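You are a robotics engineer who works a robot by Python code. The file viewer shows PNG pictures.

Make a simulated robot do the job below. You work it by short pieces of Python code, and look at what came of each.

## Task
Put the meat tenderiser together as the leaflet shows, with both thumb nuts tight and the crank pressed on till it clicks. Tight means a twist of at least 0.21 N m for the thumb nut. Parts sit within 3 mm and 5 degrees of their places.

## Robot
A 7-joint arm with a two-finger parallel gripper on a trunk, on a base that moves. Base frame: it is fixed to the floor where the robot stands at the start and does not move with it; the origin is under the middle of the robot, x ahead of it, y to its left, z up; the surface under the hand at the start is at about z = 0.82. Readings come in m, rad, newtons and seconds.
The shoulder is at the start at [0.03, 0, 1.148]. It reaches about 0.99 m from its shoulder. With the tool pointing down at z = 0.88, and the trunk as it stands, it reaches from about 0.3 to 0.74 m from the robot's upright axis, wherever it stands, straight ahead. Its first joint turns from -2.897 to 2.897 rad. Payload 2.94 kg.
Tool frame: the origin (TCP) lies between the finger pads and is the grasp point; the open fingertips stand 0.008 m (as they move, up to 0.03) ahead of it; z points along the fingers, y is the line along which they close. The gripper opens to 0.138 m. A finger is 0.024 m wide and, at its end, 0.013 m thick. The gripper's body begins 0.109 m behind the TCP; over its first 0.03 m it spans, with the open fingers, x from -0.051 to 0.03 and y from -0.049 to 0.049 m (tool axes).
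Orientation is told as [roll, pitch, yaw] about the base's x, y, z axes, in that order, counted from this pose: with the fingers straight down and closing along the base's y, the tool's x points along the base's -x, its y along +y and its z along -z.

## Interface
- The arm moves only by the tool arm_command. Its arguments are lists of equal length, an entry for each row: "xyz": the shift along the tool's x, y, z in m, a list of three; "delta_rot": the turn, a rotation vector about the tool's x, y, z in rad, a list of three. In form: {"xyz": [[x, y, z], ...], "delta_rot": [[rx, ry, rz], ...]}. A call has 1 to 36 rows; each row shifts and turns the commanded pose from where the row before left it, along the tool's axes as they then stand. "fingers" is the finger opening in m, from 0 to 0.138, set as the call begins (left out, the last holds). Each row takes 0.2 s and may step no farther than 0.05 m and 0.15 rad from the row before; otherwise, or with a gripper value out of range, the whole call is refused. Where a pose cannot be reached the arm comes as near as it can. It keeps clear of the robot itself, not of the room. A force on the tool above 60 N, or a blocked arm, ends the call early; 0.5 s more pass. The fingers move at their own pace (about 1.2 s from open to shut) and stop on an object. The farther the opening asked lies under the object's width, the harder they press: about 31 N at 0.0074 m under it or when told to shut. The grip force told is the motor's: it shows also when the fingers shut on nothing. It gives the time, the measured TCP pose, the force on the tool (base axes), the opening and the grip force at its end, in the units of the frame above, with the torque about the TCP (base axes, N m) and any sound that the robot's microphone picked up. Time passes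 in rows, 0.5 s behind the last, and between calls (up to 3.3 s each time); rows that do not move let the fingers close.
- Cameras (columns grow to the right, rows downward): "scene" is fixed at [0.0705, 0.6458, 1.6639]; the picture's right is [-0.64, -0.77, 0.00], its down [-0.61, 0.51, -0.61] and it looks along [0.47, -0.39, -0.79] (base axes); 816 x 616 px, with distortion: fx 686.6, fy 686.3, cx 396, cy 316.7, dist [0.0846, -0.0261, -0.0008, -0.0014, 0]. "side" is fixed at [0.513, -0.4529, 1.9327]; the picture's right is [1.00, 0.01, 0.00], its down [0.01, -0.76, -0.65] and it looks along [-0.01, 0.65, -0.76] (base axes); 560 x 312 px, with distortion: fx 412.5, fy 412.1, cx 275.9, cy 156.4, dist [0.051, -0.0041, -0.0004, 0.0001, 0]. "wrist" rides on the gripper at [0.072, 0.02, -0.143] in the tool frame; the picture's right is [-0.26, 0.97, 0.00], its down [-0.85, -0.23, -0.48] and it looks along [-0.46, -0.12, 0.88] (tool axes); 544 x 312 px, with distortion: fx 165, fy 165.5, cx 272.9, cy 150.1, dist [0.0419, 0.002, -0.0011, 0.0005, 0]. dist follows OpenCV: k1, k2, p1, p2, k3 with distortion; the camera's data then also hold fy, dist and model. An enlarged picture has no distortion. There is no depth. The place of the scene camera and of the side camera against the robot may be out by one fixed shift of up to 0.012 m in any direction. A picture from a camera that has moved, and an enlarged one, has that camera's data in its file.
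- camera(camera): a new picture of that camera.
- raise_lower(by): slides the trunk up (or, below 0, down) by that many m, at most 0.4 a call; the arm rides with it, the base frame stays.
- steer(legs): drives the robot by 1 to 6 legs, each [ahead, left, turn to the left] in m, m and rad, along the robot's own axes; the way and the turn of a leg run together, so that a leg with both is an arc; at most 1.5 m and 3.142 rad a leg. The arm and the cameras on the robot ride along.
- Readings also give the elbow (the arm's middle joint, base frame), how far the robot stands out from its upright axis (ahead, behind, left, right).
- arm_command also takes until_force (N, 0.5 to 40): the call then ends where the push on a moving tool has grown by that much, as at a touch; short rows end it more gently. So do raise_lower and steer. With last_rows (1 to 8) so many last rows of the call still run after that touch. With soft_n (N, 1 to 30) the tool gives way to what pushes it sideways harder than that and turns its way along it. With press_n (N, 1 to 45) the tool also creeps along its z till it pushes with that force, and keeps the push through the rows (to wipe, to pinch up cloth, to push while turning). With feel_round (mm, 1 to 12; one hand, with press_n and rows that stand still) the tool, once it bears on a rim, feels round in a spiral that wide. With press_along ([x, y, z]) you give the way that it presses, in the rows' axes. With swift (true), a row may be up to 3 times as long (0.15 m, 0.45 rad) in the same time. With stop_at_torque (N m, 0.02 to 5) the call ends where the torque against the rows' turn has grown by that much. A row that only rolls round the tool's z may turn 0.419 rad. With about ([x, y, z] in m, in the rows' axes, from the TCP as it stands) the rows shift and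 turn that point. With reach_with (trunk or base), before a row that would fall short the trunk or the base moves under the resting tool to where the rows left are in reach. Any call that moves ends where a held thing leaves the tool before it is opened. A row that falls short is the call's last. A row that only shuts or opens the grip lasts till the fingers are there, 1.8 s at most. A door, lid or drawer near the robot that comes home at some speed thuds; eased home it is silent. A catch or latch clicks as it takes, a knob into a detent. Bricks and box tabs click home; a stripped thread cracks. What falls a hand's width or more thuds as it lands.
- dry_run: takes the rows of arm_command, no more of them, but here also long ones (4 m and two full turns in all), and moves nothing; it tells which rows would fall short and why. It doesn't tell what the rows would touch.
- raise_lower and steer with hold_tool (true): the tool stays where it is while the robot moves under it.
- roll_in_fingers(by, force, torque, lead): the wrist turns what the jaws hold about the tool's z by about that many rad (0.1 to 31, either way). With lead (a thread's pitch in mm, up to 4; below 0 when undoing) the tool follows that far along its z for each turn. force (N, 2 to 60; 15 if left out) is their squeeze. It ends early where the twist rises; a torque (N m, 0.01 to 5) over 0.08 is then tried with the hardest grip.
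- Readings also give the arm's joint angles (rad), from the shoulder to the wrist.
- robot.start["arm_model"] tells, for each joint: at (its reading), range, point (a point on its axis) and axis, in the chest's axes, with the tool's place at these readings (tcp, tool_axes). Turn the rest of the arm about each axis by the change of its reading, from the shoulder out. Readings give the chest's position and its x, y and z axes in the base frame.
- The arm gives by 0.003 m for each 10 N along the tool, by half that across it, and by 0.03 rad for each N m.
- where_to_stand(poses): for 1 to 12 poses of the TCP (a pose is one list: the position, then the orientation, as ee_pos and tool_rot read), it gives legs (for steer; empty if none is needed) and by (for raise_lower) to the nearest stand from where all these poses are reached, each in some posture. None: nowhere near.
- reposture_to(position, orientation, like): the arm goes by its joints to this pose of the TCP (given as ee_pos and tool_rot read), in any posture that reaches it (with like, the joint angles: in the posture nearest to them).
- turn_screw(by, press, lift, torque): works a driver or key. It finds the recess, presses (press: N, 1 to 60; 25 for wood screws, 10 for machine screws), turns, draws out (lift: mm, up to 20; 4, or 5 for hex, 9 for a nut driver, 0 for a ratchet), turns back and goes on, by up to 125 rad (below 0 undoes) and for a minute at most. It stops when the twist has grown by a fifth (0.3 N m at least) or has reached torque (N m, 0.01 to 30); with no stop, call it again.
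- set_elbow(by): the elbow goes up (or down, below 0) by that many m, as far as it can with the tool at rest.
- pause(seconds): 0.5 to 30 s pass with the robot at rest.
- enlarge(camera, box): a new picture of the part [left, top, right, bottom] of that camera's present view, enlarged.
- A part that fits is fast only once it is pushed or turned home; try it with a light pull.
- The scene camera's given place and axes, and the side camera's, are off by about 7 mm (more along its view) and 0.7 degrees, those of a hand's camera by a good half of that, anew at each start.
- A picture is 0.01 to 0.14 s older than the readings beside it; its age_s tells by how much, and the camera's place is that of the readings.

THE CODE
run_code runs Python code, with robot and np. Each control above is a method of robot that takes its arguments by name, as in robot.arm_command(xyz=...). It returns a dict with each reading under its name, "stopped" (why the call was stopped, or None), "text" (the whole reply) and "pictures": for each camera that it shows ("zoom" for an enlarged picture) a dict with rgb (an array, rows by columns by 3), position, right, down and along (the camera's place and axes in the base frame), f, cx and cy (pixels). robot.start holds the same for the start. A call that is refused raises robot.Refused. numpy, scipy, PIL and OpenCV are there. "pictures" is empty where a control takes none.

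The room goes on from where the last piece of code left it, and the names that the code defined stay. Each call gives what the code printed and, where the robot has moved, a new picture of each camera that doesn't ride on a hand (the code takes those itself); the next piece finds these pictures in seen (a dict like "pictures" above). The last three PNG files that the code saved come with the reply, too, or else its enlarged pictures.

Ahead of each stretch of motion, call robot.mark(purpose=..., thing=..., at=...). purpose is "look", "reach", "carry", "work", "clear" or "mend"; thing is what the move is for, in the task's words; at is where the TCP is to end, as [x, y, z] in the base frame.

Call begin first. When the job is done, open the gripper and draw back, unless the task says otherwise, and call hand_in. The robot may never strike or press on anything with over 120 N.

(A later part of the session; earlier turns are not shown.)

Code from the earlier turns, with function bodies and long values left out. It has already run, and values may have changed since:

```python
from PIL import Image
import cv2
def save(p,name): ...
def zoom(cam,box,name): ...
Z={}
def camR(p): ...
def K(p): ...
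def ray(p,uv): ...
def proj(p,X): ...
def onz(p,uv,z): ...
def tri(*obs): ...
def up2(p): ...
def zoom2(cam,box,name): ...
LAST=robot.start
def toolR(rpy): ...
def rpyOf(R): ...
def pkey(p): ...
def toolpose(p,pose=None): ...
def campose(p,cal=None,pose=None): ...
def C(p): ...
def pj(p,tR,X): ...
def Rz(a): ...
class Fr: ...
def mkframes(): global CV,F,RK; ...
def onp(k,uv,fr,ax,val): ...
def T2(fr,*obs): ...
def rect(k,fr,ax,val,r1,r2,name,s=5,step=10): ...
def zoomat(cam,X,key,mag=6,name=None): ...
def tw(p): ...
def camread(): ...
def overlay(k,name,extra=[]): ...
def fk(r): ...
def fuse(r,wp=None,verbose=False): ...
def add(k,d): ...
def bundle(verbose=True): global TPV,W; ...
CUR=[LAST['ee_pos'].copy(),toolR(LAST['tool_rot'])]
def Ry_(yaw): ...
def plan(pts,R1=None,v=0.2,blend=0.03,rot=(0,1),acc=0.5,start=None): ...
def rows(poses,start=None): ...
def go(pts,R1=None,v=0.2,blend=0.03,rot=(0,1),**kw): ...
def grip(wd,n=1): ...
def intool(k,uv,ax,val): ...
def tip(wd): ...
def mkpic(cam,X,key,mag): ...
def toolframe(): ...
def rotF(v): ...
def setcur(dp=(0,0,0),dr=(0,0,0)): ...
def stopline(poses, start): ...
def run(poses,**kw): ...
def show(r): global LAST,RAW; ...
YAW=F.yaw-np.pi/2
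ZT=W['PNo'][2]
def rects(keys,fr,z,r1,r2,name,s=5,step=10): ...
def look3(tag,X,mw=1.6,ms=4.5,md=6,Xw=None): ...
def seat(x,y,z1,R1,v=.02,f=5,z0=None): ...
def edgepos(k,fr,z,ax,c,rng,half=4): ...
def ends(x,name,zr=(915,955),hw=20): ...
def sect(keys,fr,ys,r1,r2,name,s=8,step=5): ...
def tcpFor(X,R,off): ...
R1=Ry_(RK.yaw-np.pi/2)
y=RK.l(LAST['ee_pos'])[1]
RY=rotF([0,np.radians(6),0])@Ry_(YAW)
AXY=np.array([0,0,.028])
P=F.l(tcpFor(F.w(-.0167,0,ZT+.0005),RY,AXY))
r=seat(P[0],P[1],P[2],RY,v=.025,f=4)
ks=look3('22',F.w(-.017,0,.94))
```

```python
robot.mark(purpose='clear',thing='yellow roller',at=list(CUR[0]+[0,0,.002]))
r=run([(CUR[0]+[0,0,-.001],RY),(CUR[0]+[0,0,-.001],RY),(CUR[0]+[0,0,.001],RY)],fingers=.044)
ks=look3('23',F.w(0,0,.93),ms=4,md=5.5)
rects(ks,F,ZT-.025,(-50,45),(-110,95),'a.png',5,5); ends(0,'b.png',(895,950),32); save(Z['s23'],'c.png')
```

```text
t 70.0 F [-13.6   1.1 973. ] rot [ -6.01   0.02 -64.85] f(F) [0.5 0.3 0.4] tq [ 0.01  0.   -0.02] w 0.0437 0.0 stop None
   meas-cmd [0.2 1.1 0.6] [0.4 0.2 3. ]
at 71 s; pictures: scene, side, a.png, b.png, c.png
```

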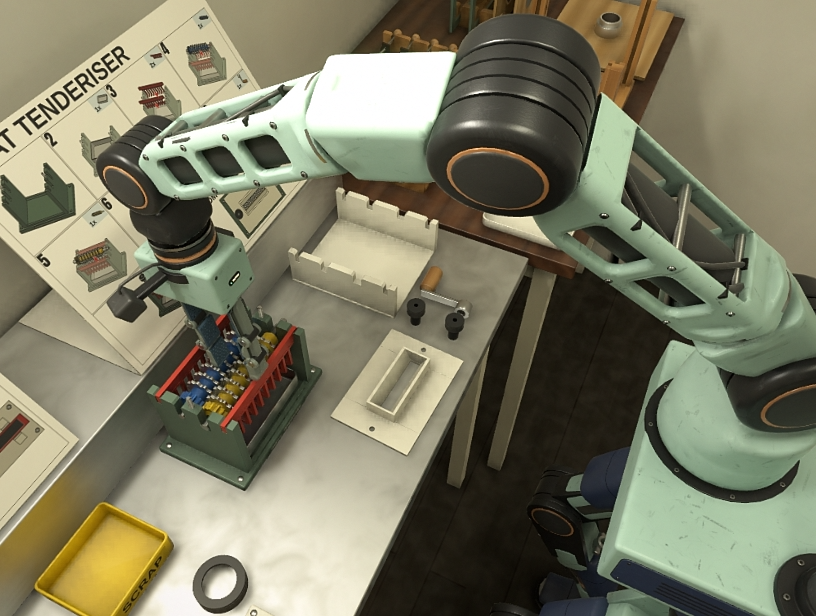

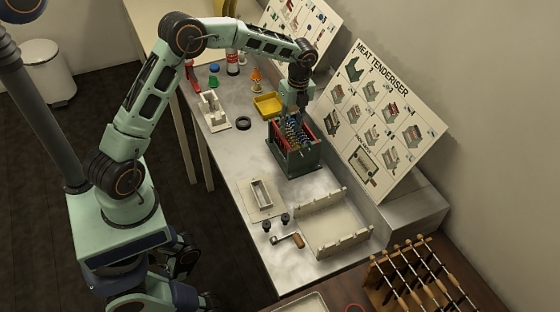

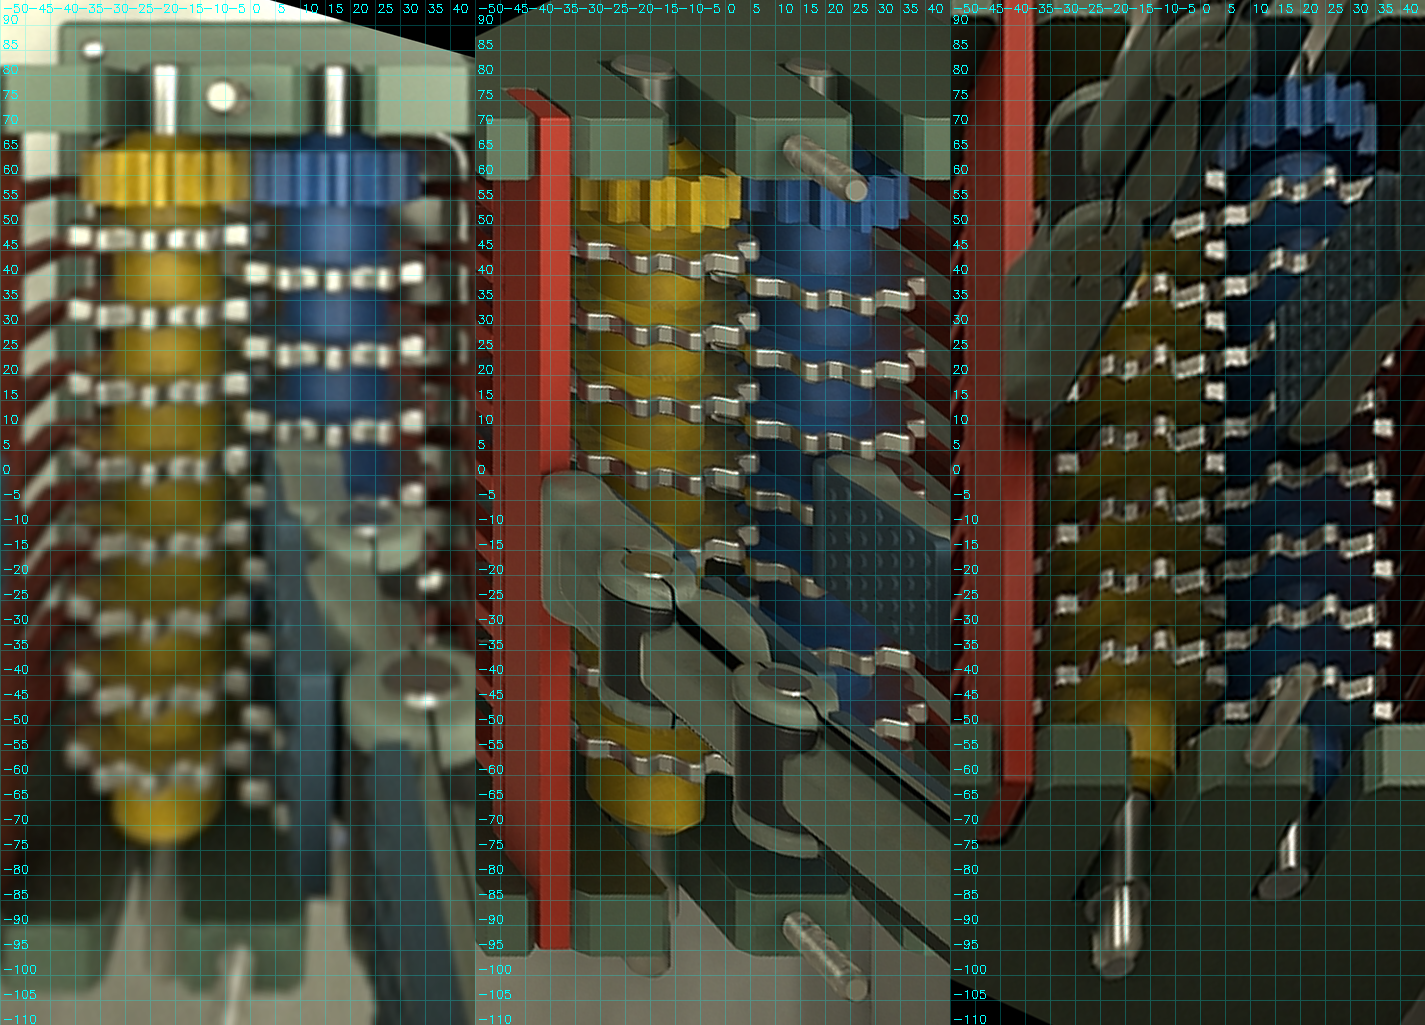

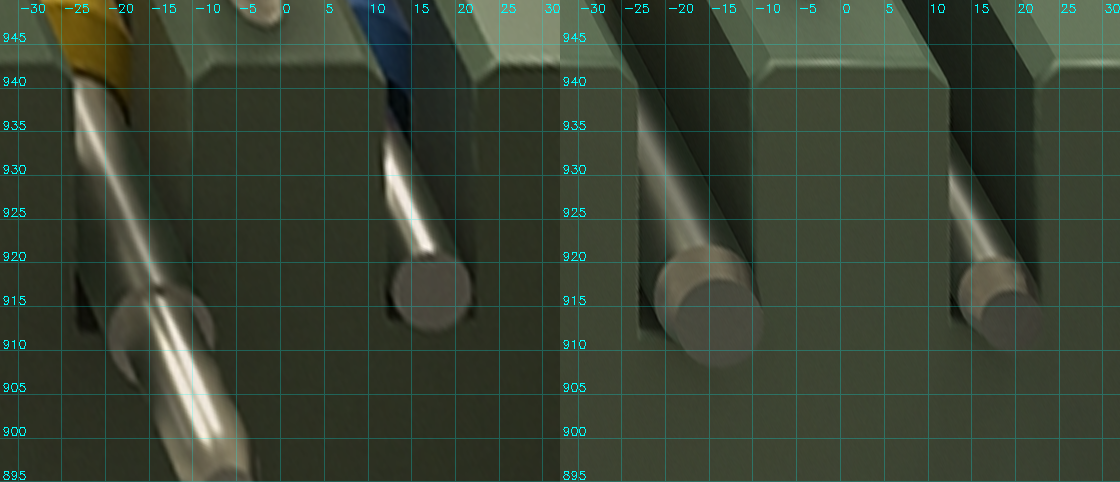

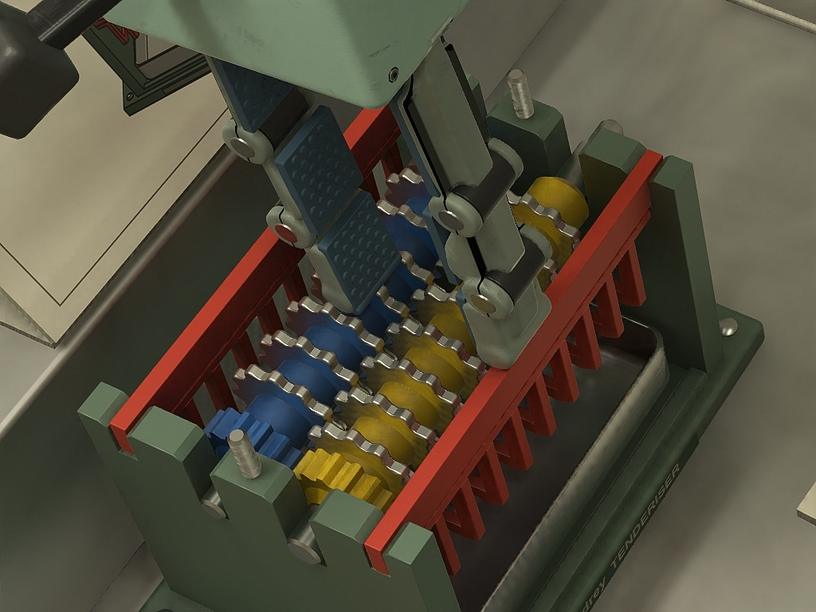

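```python
print(T2(CV,('cover',232,360),('scover',581,122),('w1b',760,381)))
print(T2(CV,('cover',358,422),('scover',440,162),('w1b',699,190)))
print(T2(CV,('cover',522,166),('scover',560,441),('w1b',249,285)))
print(T2(CV,('cover',401,112),('scover',705,396),('w1b',330,465)))
rects(['cover','w1b'],CV,W['hM'][2],(-65,65),(-92,92),'a.png',5,10)
zoomat('scene',F.w(-.18,-.243,.84),'n24',8); zoomat('side',F.w(-.18,-.243,.84),'dn24',10)
nA=F.l(W['nutA']); nB=F.l(W['nutB']); print(nA,nB)
rects(['n24'],F,nA[2],(-230,-125),(-265,-215),'b.png',10,5); save(Z['n24'],'c.png')
```

```text
(array([ 22.4,  52. , 842.9]), 0.24)
(array([-21.4,  52.5, 843.7]), 0.37)
(array([-21.5, -52.2, 844.7]), 0.11)
(array([ 21.8, -52.3, 843.9]), 0.19)
[-0.1467 -0.2427  0.8584] [-0.2088 -0.2424  0.8584]
at 71 s; pictures: a.png, b.png, c.png
```

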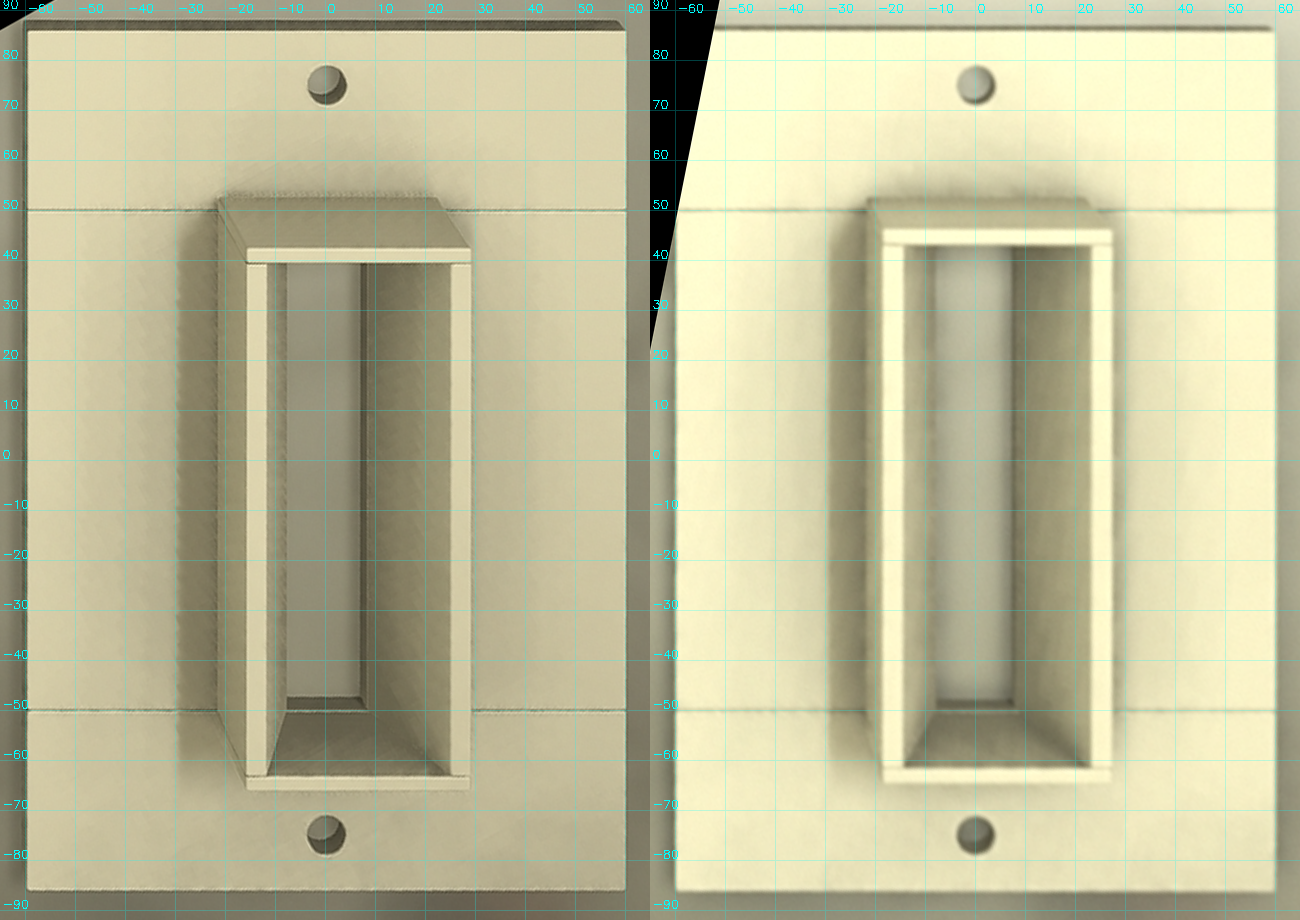

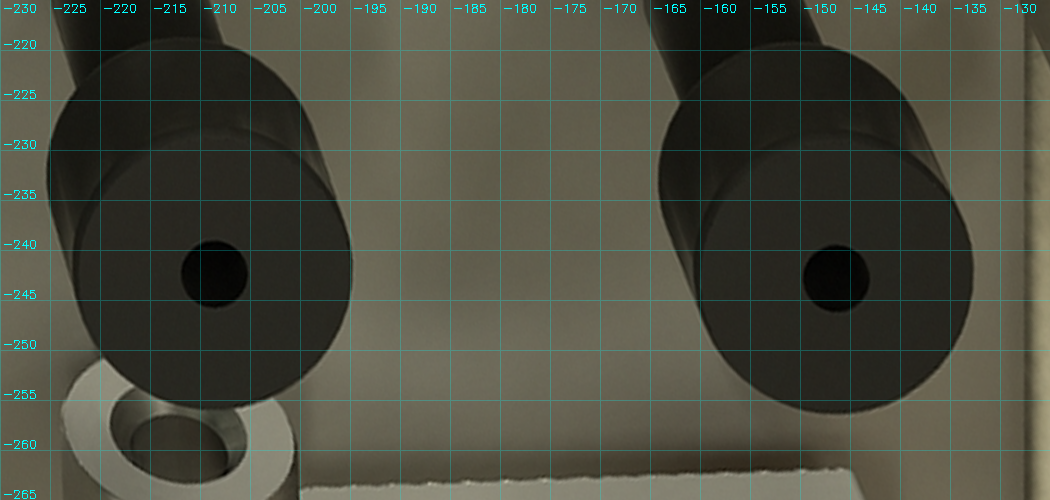

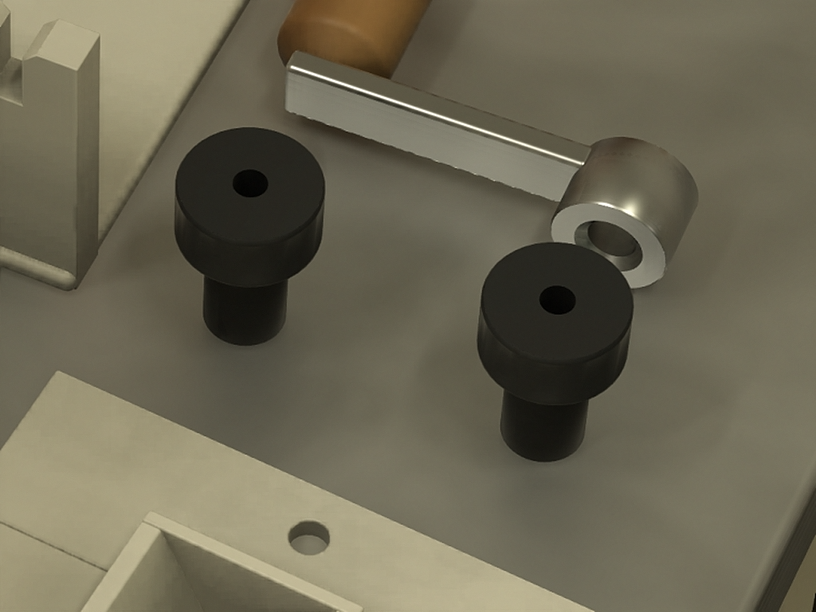

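```python
setcur((0,.5,.5),(0,0,2))
robot.mark(purpose='reach',thing='cover',at=list(CV.w(0,0,.859)))
r=go([F.w(-.014,0,1.01),CV.w(0.02,0.02,.99),CV.w(0,0,.92),CV.w(0,0,.859)],Ry_(CV.yaw-np.pi/2),blend=.04,rot=(.05,.7),fingers=.058)
r=grip(.032)
print(CV.l(LAST['ee_pos'])); assert .04<r['grip_width']<.047
robot.mark(purpose='carry',thing='cover',at=list(F.w(0,0,ZT+.040)))
r=go([CV.w(0,0,.95),F.w(-.14,-.09,1.03),F.w(0,0,1.03),F.w(0,0,ZT+.040+.024)],Ry_(YAW),blend=.035,rot=(.15,.8))
ks=look3('25',F.w(0,0,.97),ms=3.6,md=5)
rects(ks,F,ZT+.028,(-25,25),(-92,92),'a.png',7,5); save(Z['s25'],'b.png'); overlay('w25','c.png')
```

```text
t 73.3 F [-175.6 -121.3  858.7] rot [ -0.12  -0.43 -68.51] f(F) [ 0.  -0.2  0.5] tq [ 0.01 -0.03 -0.01] w 0.0581 0.1 stop None
   meas-cmd [ 0.5  0.9 -0.3] [-7.4  2.5  0. ]
t 74.0 F [-175.5 -121.2  858.7] rot [ -0.13  -0.31 -68.51] f(F) [0.2 0.4 0. ] tq [-0.09 -0.    0.  ] w 0.044 30.6 stop None
    {'mean force': [0.0, -0.19, 0.04]}
   meas-cmd [ 0.5  1.  -0.3] [-5.3  2.5  0. ]
[0.0004 0.001  0.8587]
t 76.7 F [  -0.7   -0.5 1008.1] rot [  0.05   0.04 -65.2 ] f(F) [-0.7 -0.6 -1.3] tq [-0.01 -0.02  0.  ] w 0.044 31.1 stop None
   meas-cmd [-0.7 -0.5  1. ] [ 0.8 -0.9 -3.2]
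at 77 s; pictures: scene, side, a.png, b.png, c.png
```

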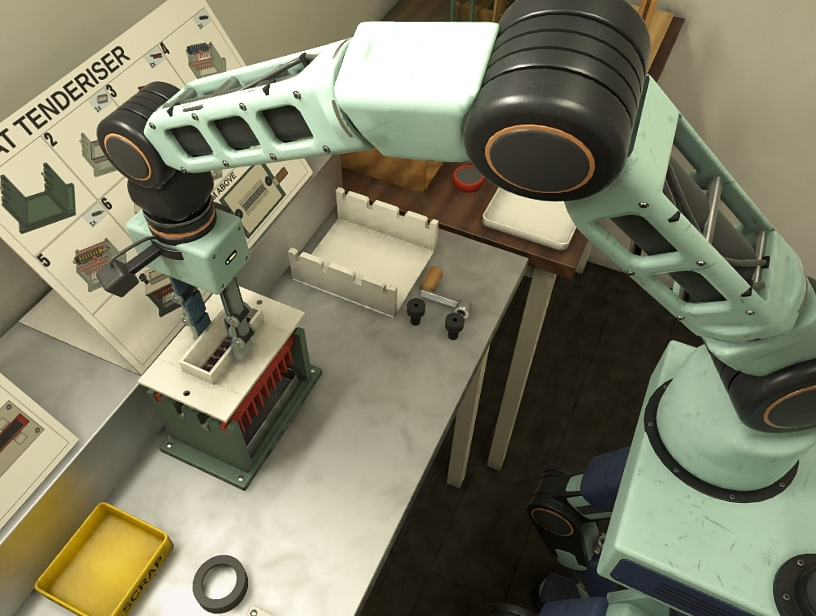

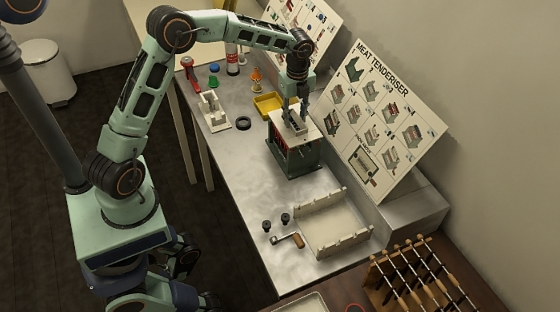

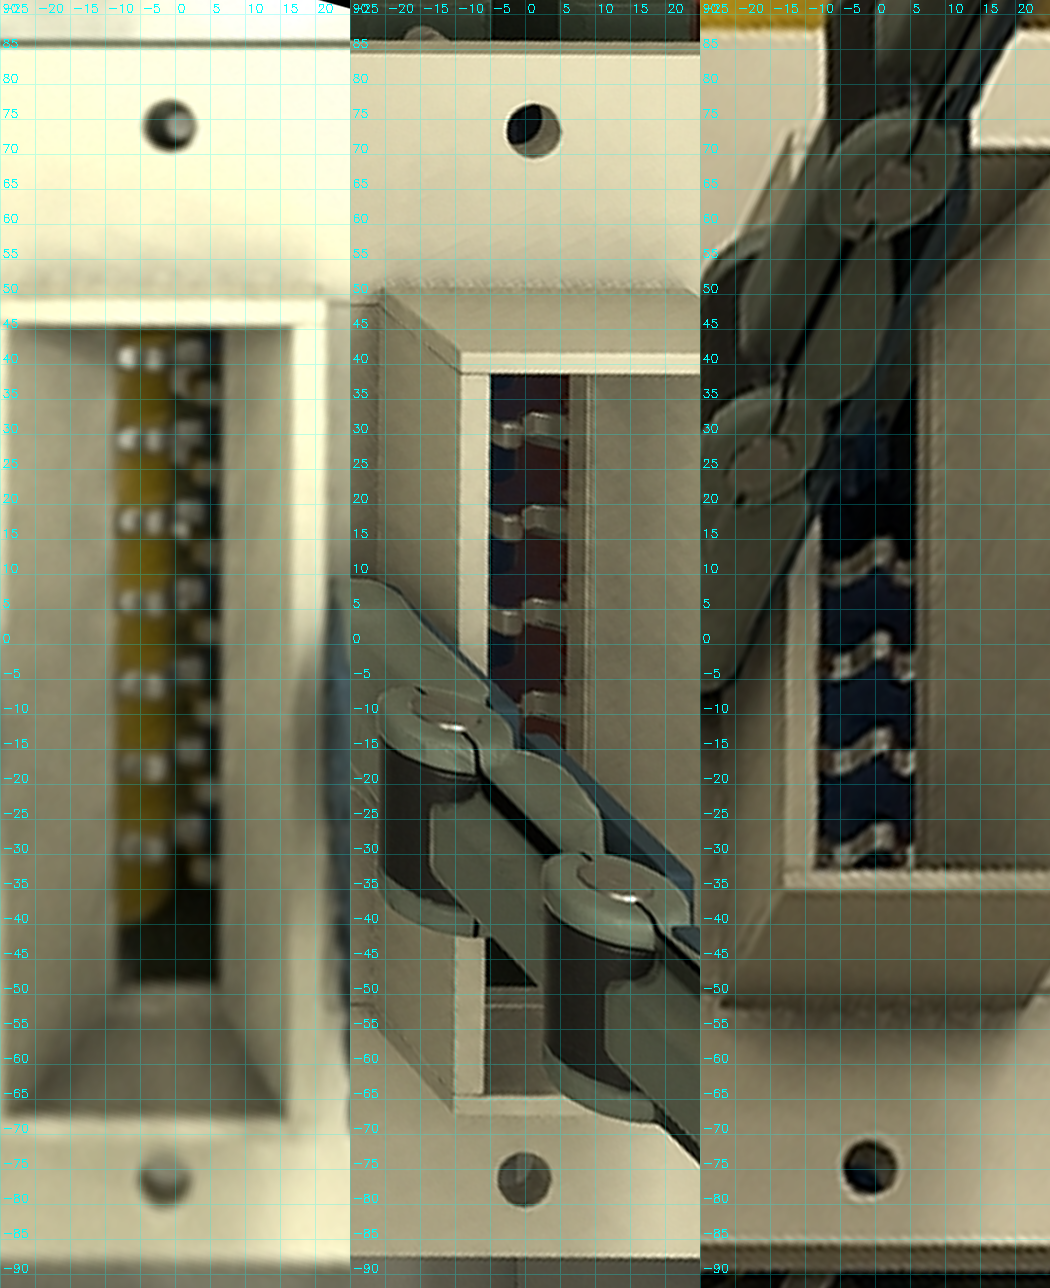

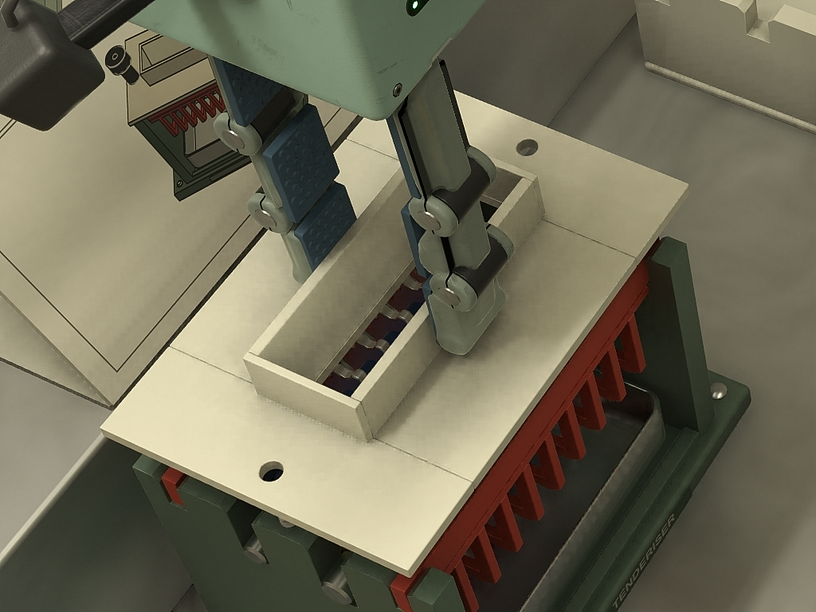

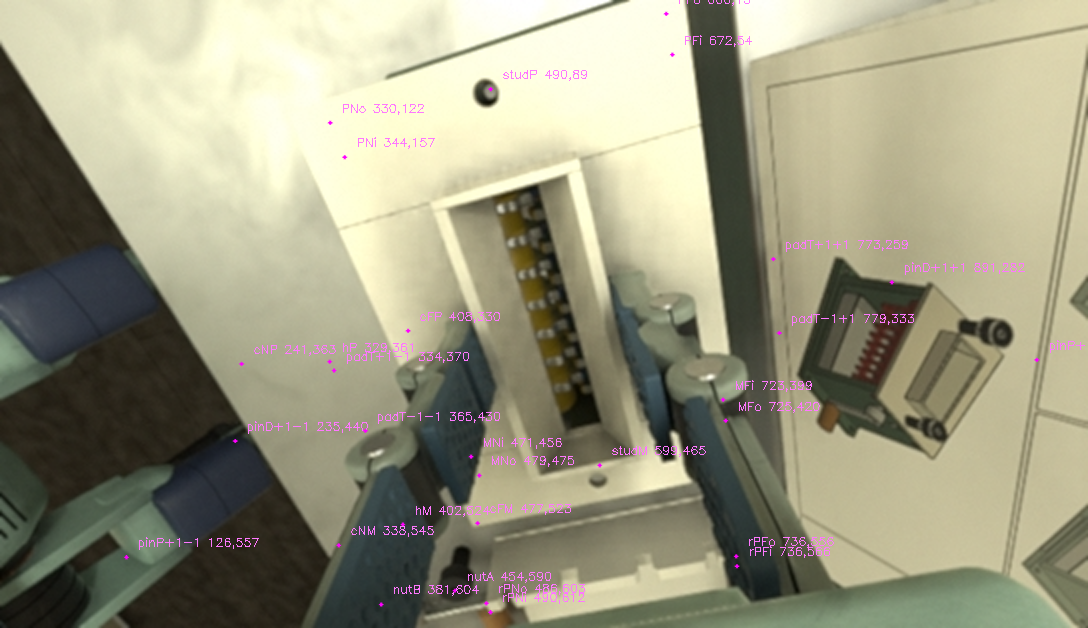

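```python
setcur((-.7,-.6,1.),(3,0,-4.5))
r=seat(0,0,ZT+.040-.005,Ry_(YAW),v=.025,f=6)
ks=look3('26',F.w(0,0,.95),ms=3.6,md=5)
rects(ks,F,ZT+.004,(-25,25),(-92,92),'a.png',7,5); save(Z['s26'],'b.png'); save(Z['d26'],'c.png')
```

```text
t 78.9 F [  0.1   0.7 983.9] rot [  0.01  -0.25 -64.87] f(F) [ 0.  -0.1  0.7] tq [-0.04  0.04  0.02] w 0.044 30.7 stop stopped in row 8: the force on the tool changed by as much as was asked; the commanded pose now lies on the row's line, as far along as the tool got
   meas-cmd [0.2 0.8 0. ] [-4.3 -0.1  2.6]
at 79 s; pictures: scene, side, a.png, b.png, c.png
```

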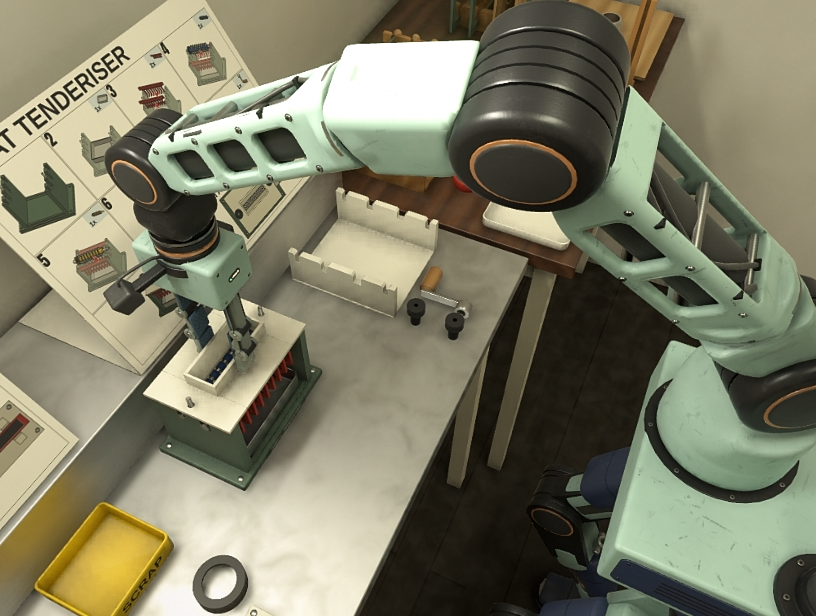

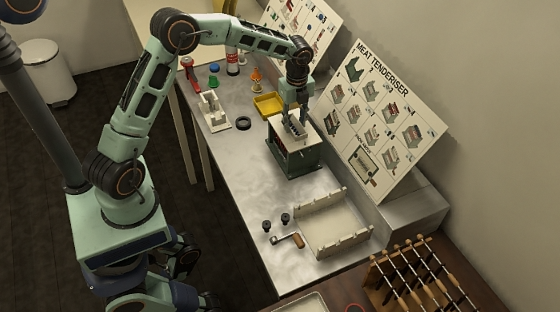

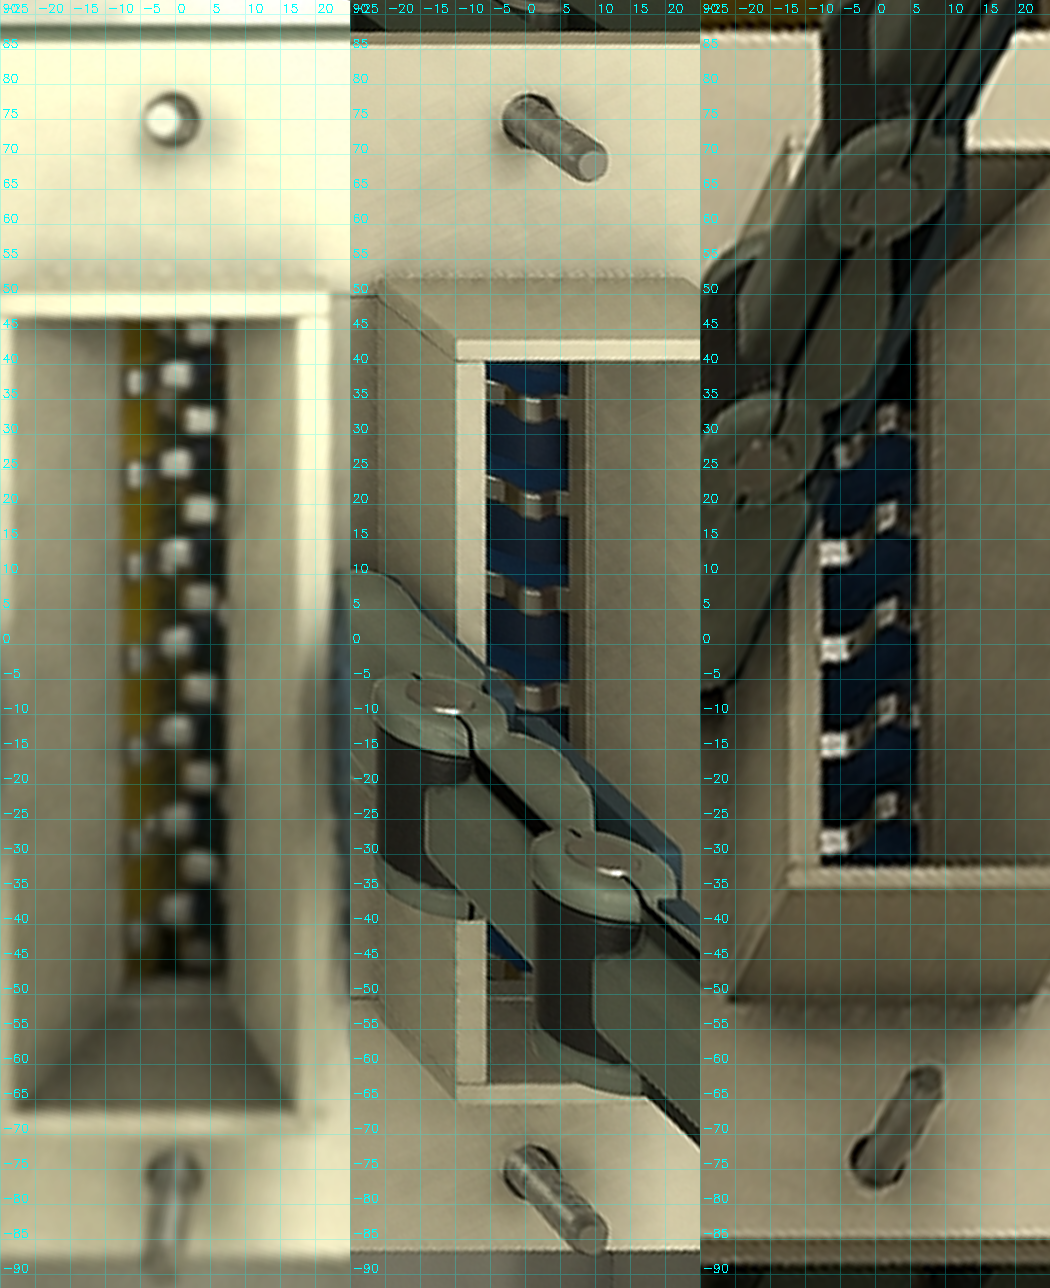

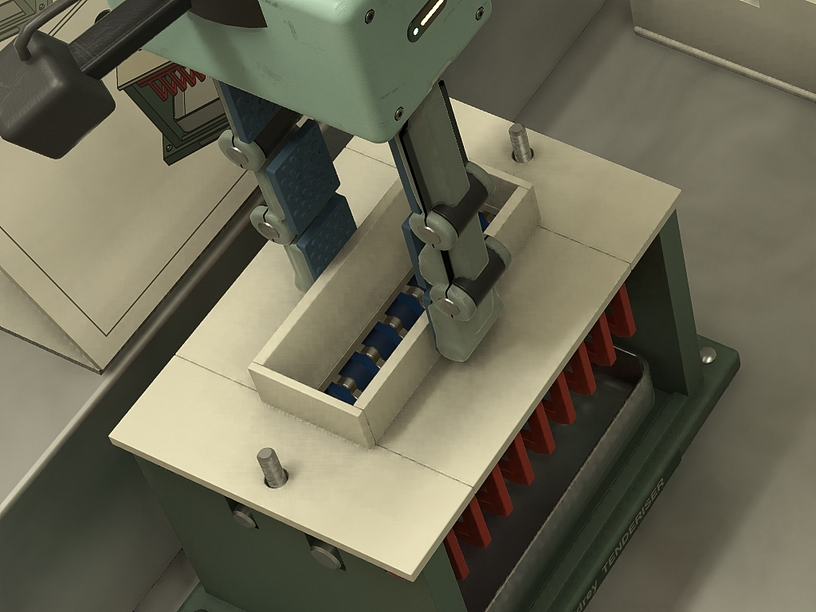

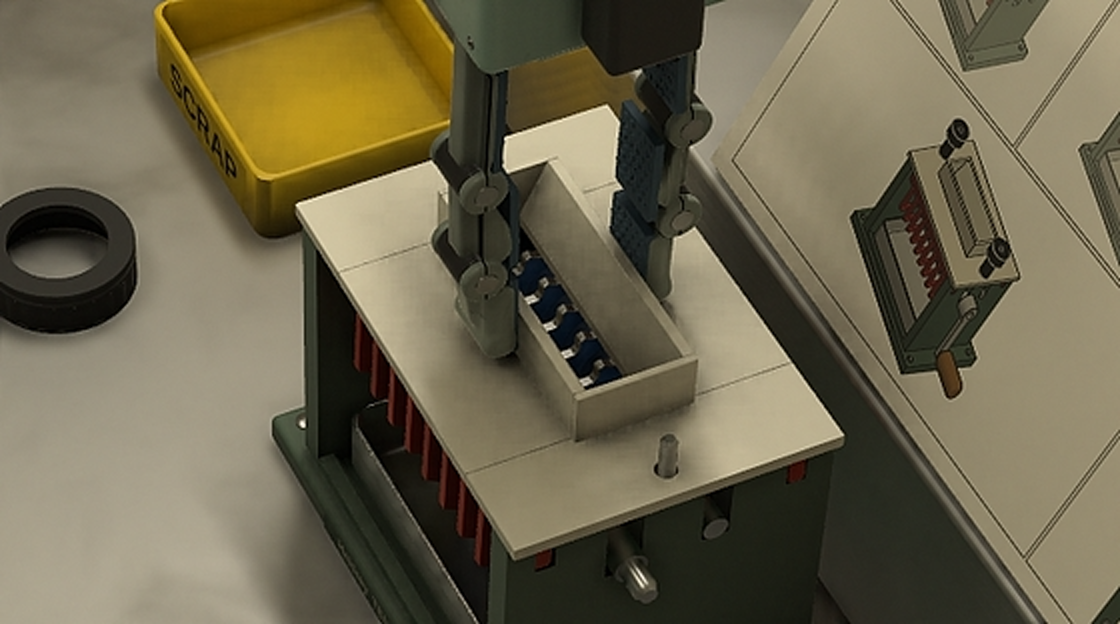

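```python
robot.mark(purpose='clear',thing='cover',at=list(F.w(0,0,1.008)))
p=CUR[0]+[0,0,-.0005]
r=run([(p,CUR[1])]*2+plan([F.w(0,0,1.008)],v=.12,start=(p,CUR[1])),fingers=.054)
RN=Ry_(F.yaw); ZN=.875
robot.mark(purpose='reach',thing='thumb nut',at=list(F.w(nA[0],nA[1],ZN)))
r=go([F.w(-.06,-.03,1.015),F.w(nA[0],nA[1],.98),F.w(nA[0],nA[1],ZN)],RN,blend=.05,rot=(0,.7),fingers=.038)
ks=look3('27',F.w(nA[0],nA[1],.86),mw=3,ms=8,md=9)
rects(ks,F,nA[2],(-175,-120),(-280,-205),'a.png',8,5); print(nA)
```

```text
t 80.7 F [   0.5    0.7 1008.5] rot [  0.1   -0.19 -64.85] f(F) [-0.   0.2  0. ] tq [-0.02 -0.   -0.01] w 0.0539 0.1 stop None
   meas-cmd [0.5 0.7 0.5] [-3.4 -1.7  2.9]
t 84.6 F [-146.3 -244.1  876. ] rot [-0.53  0.13 25.27] f(F) [-0.2 -0.7 -0.6] tq [-0.03  0.01 -0.03] w 0.0384 0.1 stop None
   meas-cmd [ 0.4 -1.4  1. ] [-9.3  2.2  5. ]
[-0.1467 -0.2427  0.8584]
at 85 s; pictures: scene, side, a.png
```

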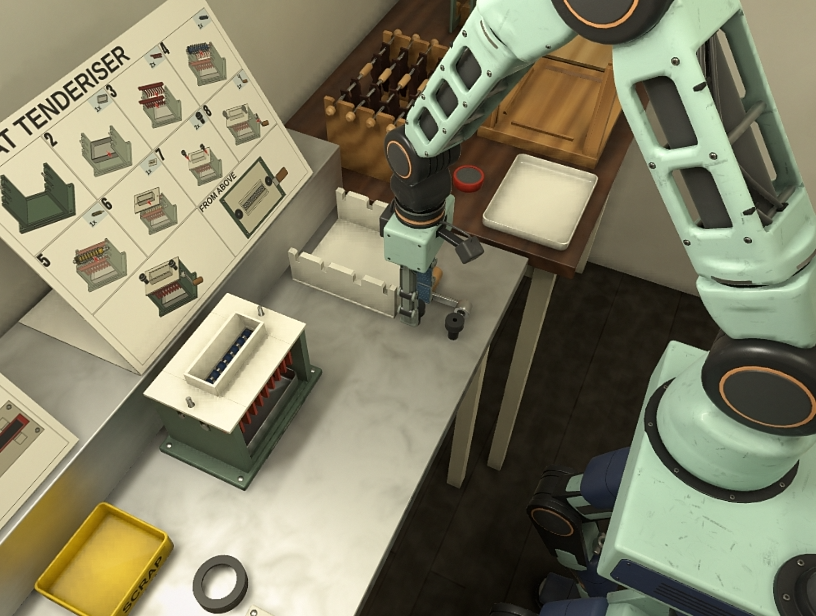

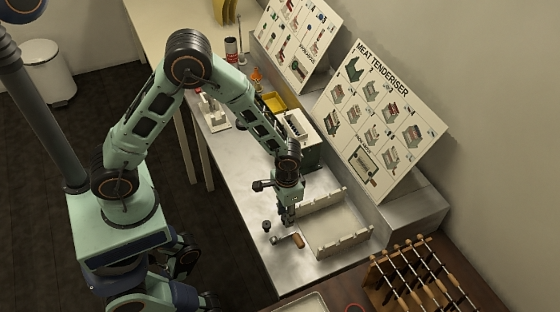

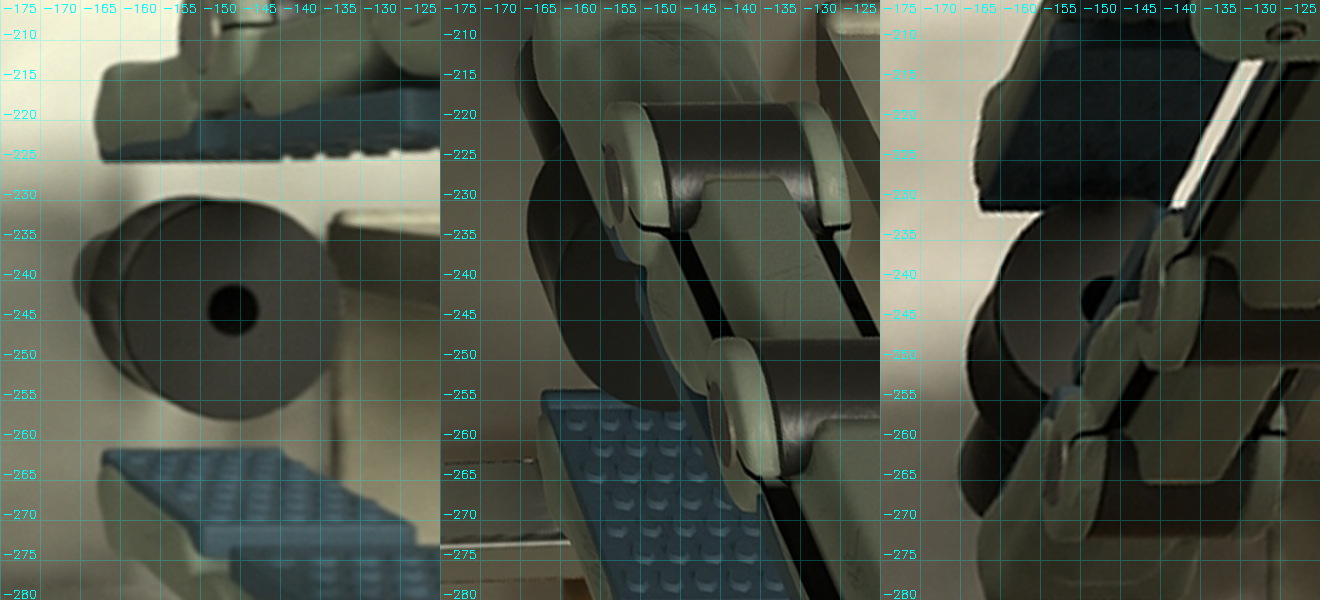

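```python
setcur((-.3,-.4,.5),(-5,1,3))
r=run([(F.w(nA[0],nA[1],ZN),RN)]*3,fingers=.018)
assert .024<r['grip_width']<.031
def nuthole(key,zt=.0166):
    zoomat('wrist',tw([0,0,zt]),key,6); p=C(key); t,R=toolpose(Z[key]); u,v=proj(p,t+R@np.array([0,0,zt]))[0]
    g=cv2.GaussianBlur(p['rgb'].astype(np.float32).mean(2),(0,0),2); Y,X=np.mgrid[:g.shape[0],:g.shape[1]]; m=(X-u)**2+(Y-v)**2<85**2
    th=(np.percentile(g[m],3)+np.percentile(g[m],70))/2; mm=m&(g<th); uv=(X[mm].mean(),Y[mm].mean())
    q=intool(key,uv,2,zt); print('hole in tool',np.round(q*1000,2),mm.sum()); return q
nuthole('wn')
robot.mark(purpose='carry',thing='thumb nut',at=list(F.w(0,.075,1.018)))
r=go([F.w(nA[0],nA[1],.95),F.w(-.13,-.1,1.05),F.w(0,.075,1.05),F.w(0,.075,1.023)],RN,blend=.04)
nuthole('wn')
ks=look3('28',F.w(0,.075,.98),mw=3,ms=9,md=12)
save(Z['s28'],'a.png'); save(Z['d28'],'b.png'); overlay('w28','c.png'); print(r['joint angles'])
```

```text
t 85.4 F [-145.2 -243.1  875.7] rot [-0.12 -0.02 25.01] f(F) [ 0.3 -0.3 -0.3] tq [-0.01 -0.03  0.  ] w 0.0279 27.2 stop None
    {'mean force': [0.12, 0.27, 1.2]}
   meas-cmd [ 1.4 -0.3  0.7] [-2.  -0.3  0.5]
hole in tool [ 0.92  0.54 16.6 ] 4213
t 88.7 F [   0.5   75.9 1023.4] rot [-0.07 -0.03 24.92] f(F) [-0.6  0.3  0.6] tq [ 0.02 -0.01  0.01] w 0.0279 27.8 stop None
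   meas-cmd [0.5 0.9 0.4] [-1.2 -0.6 -1.1]
hole in tool [ 1.   -0.01 16.6 ] 3956
[-0.407, 0.668, -0.122, 1.335, 0.082, 1.143, 0.286]
at 89 s; pictures: scene, side, a.png, b.png, c.png
```

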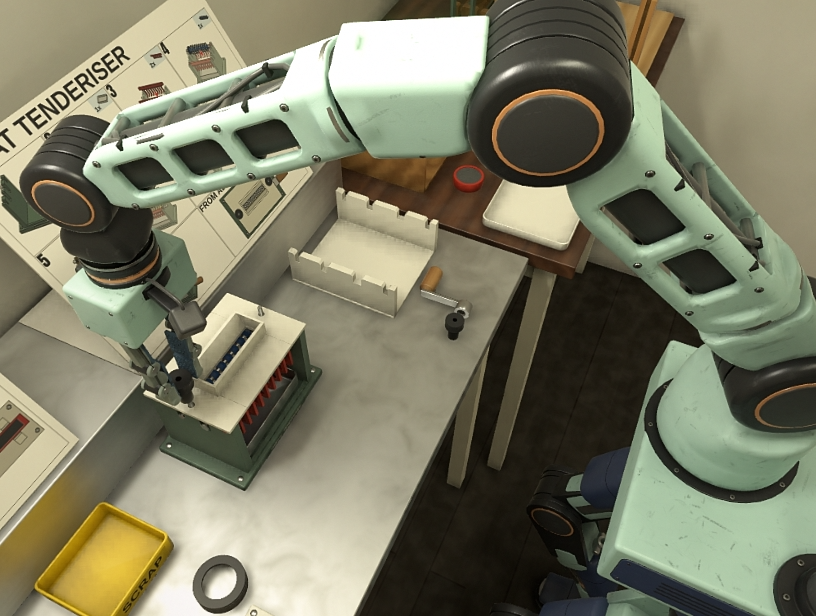

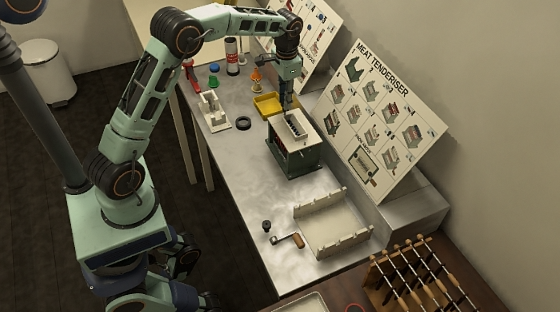

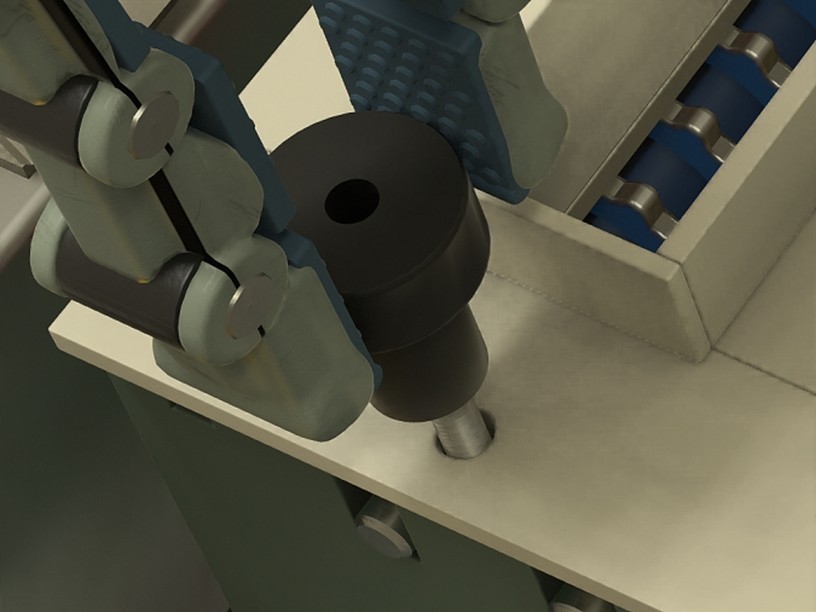

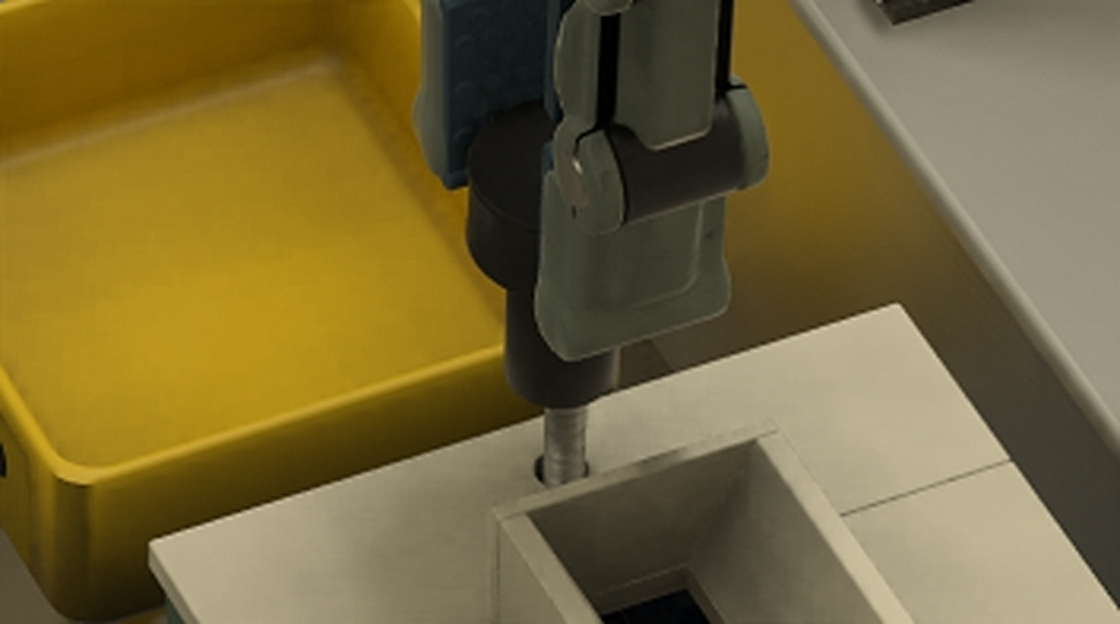

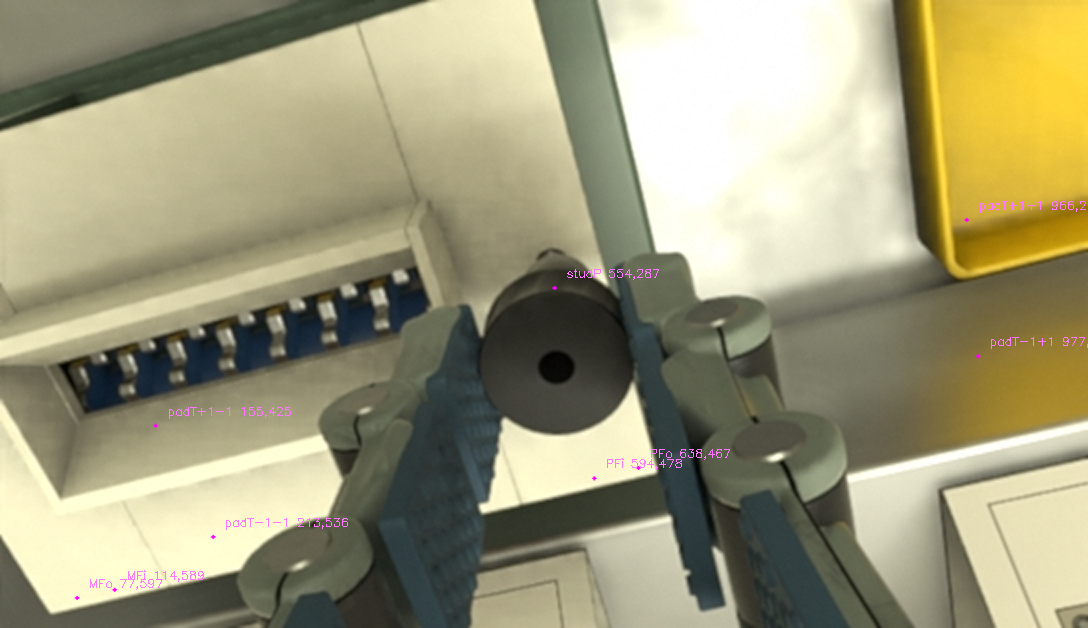

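```python
def circ(keys,fr,c,z,rads,name,hw=20,s=12,gain=2.):
    ims=[]
    for k in keys:
        p=dict(Z[k]); p['rgb']=(255*(p['rgb']/255.)**(1/gain)).astype(np.uint8)
        im=rect(p,fr,2,z,(c[0]-hw,c[0]+hw),(c[1]-hw,c[1]+hw),None,s,5)
        for ra in rads: cv2.circle(im,(hw*s,hw*s),int(ra*s),(255,0,255),1,cv2.LINE_AA)
        ims.append(im)
    im=np.hstack(ims)
    if name: Image.fromarray(im).save(name)
    return im
zt=LAST['ee_pos'][2]-.0172
print(T2(F,('s28',352,201),('w28',556,367)),zt)
Image.fromarray(np.vstack([circ(ks,F,(0,75),zt,[3.3,14],None),circ(ks,F,(0,75),zt-.0398,[8],None)])).save('a.png')
```

```text
(array([   0.7,   75.5, 1004.5]), 0.14) 1.0062429168912947
at 89 s; pictures: a.png
```

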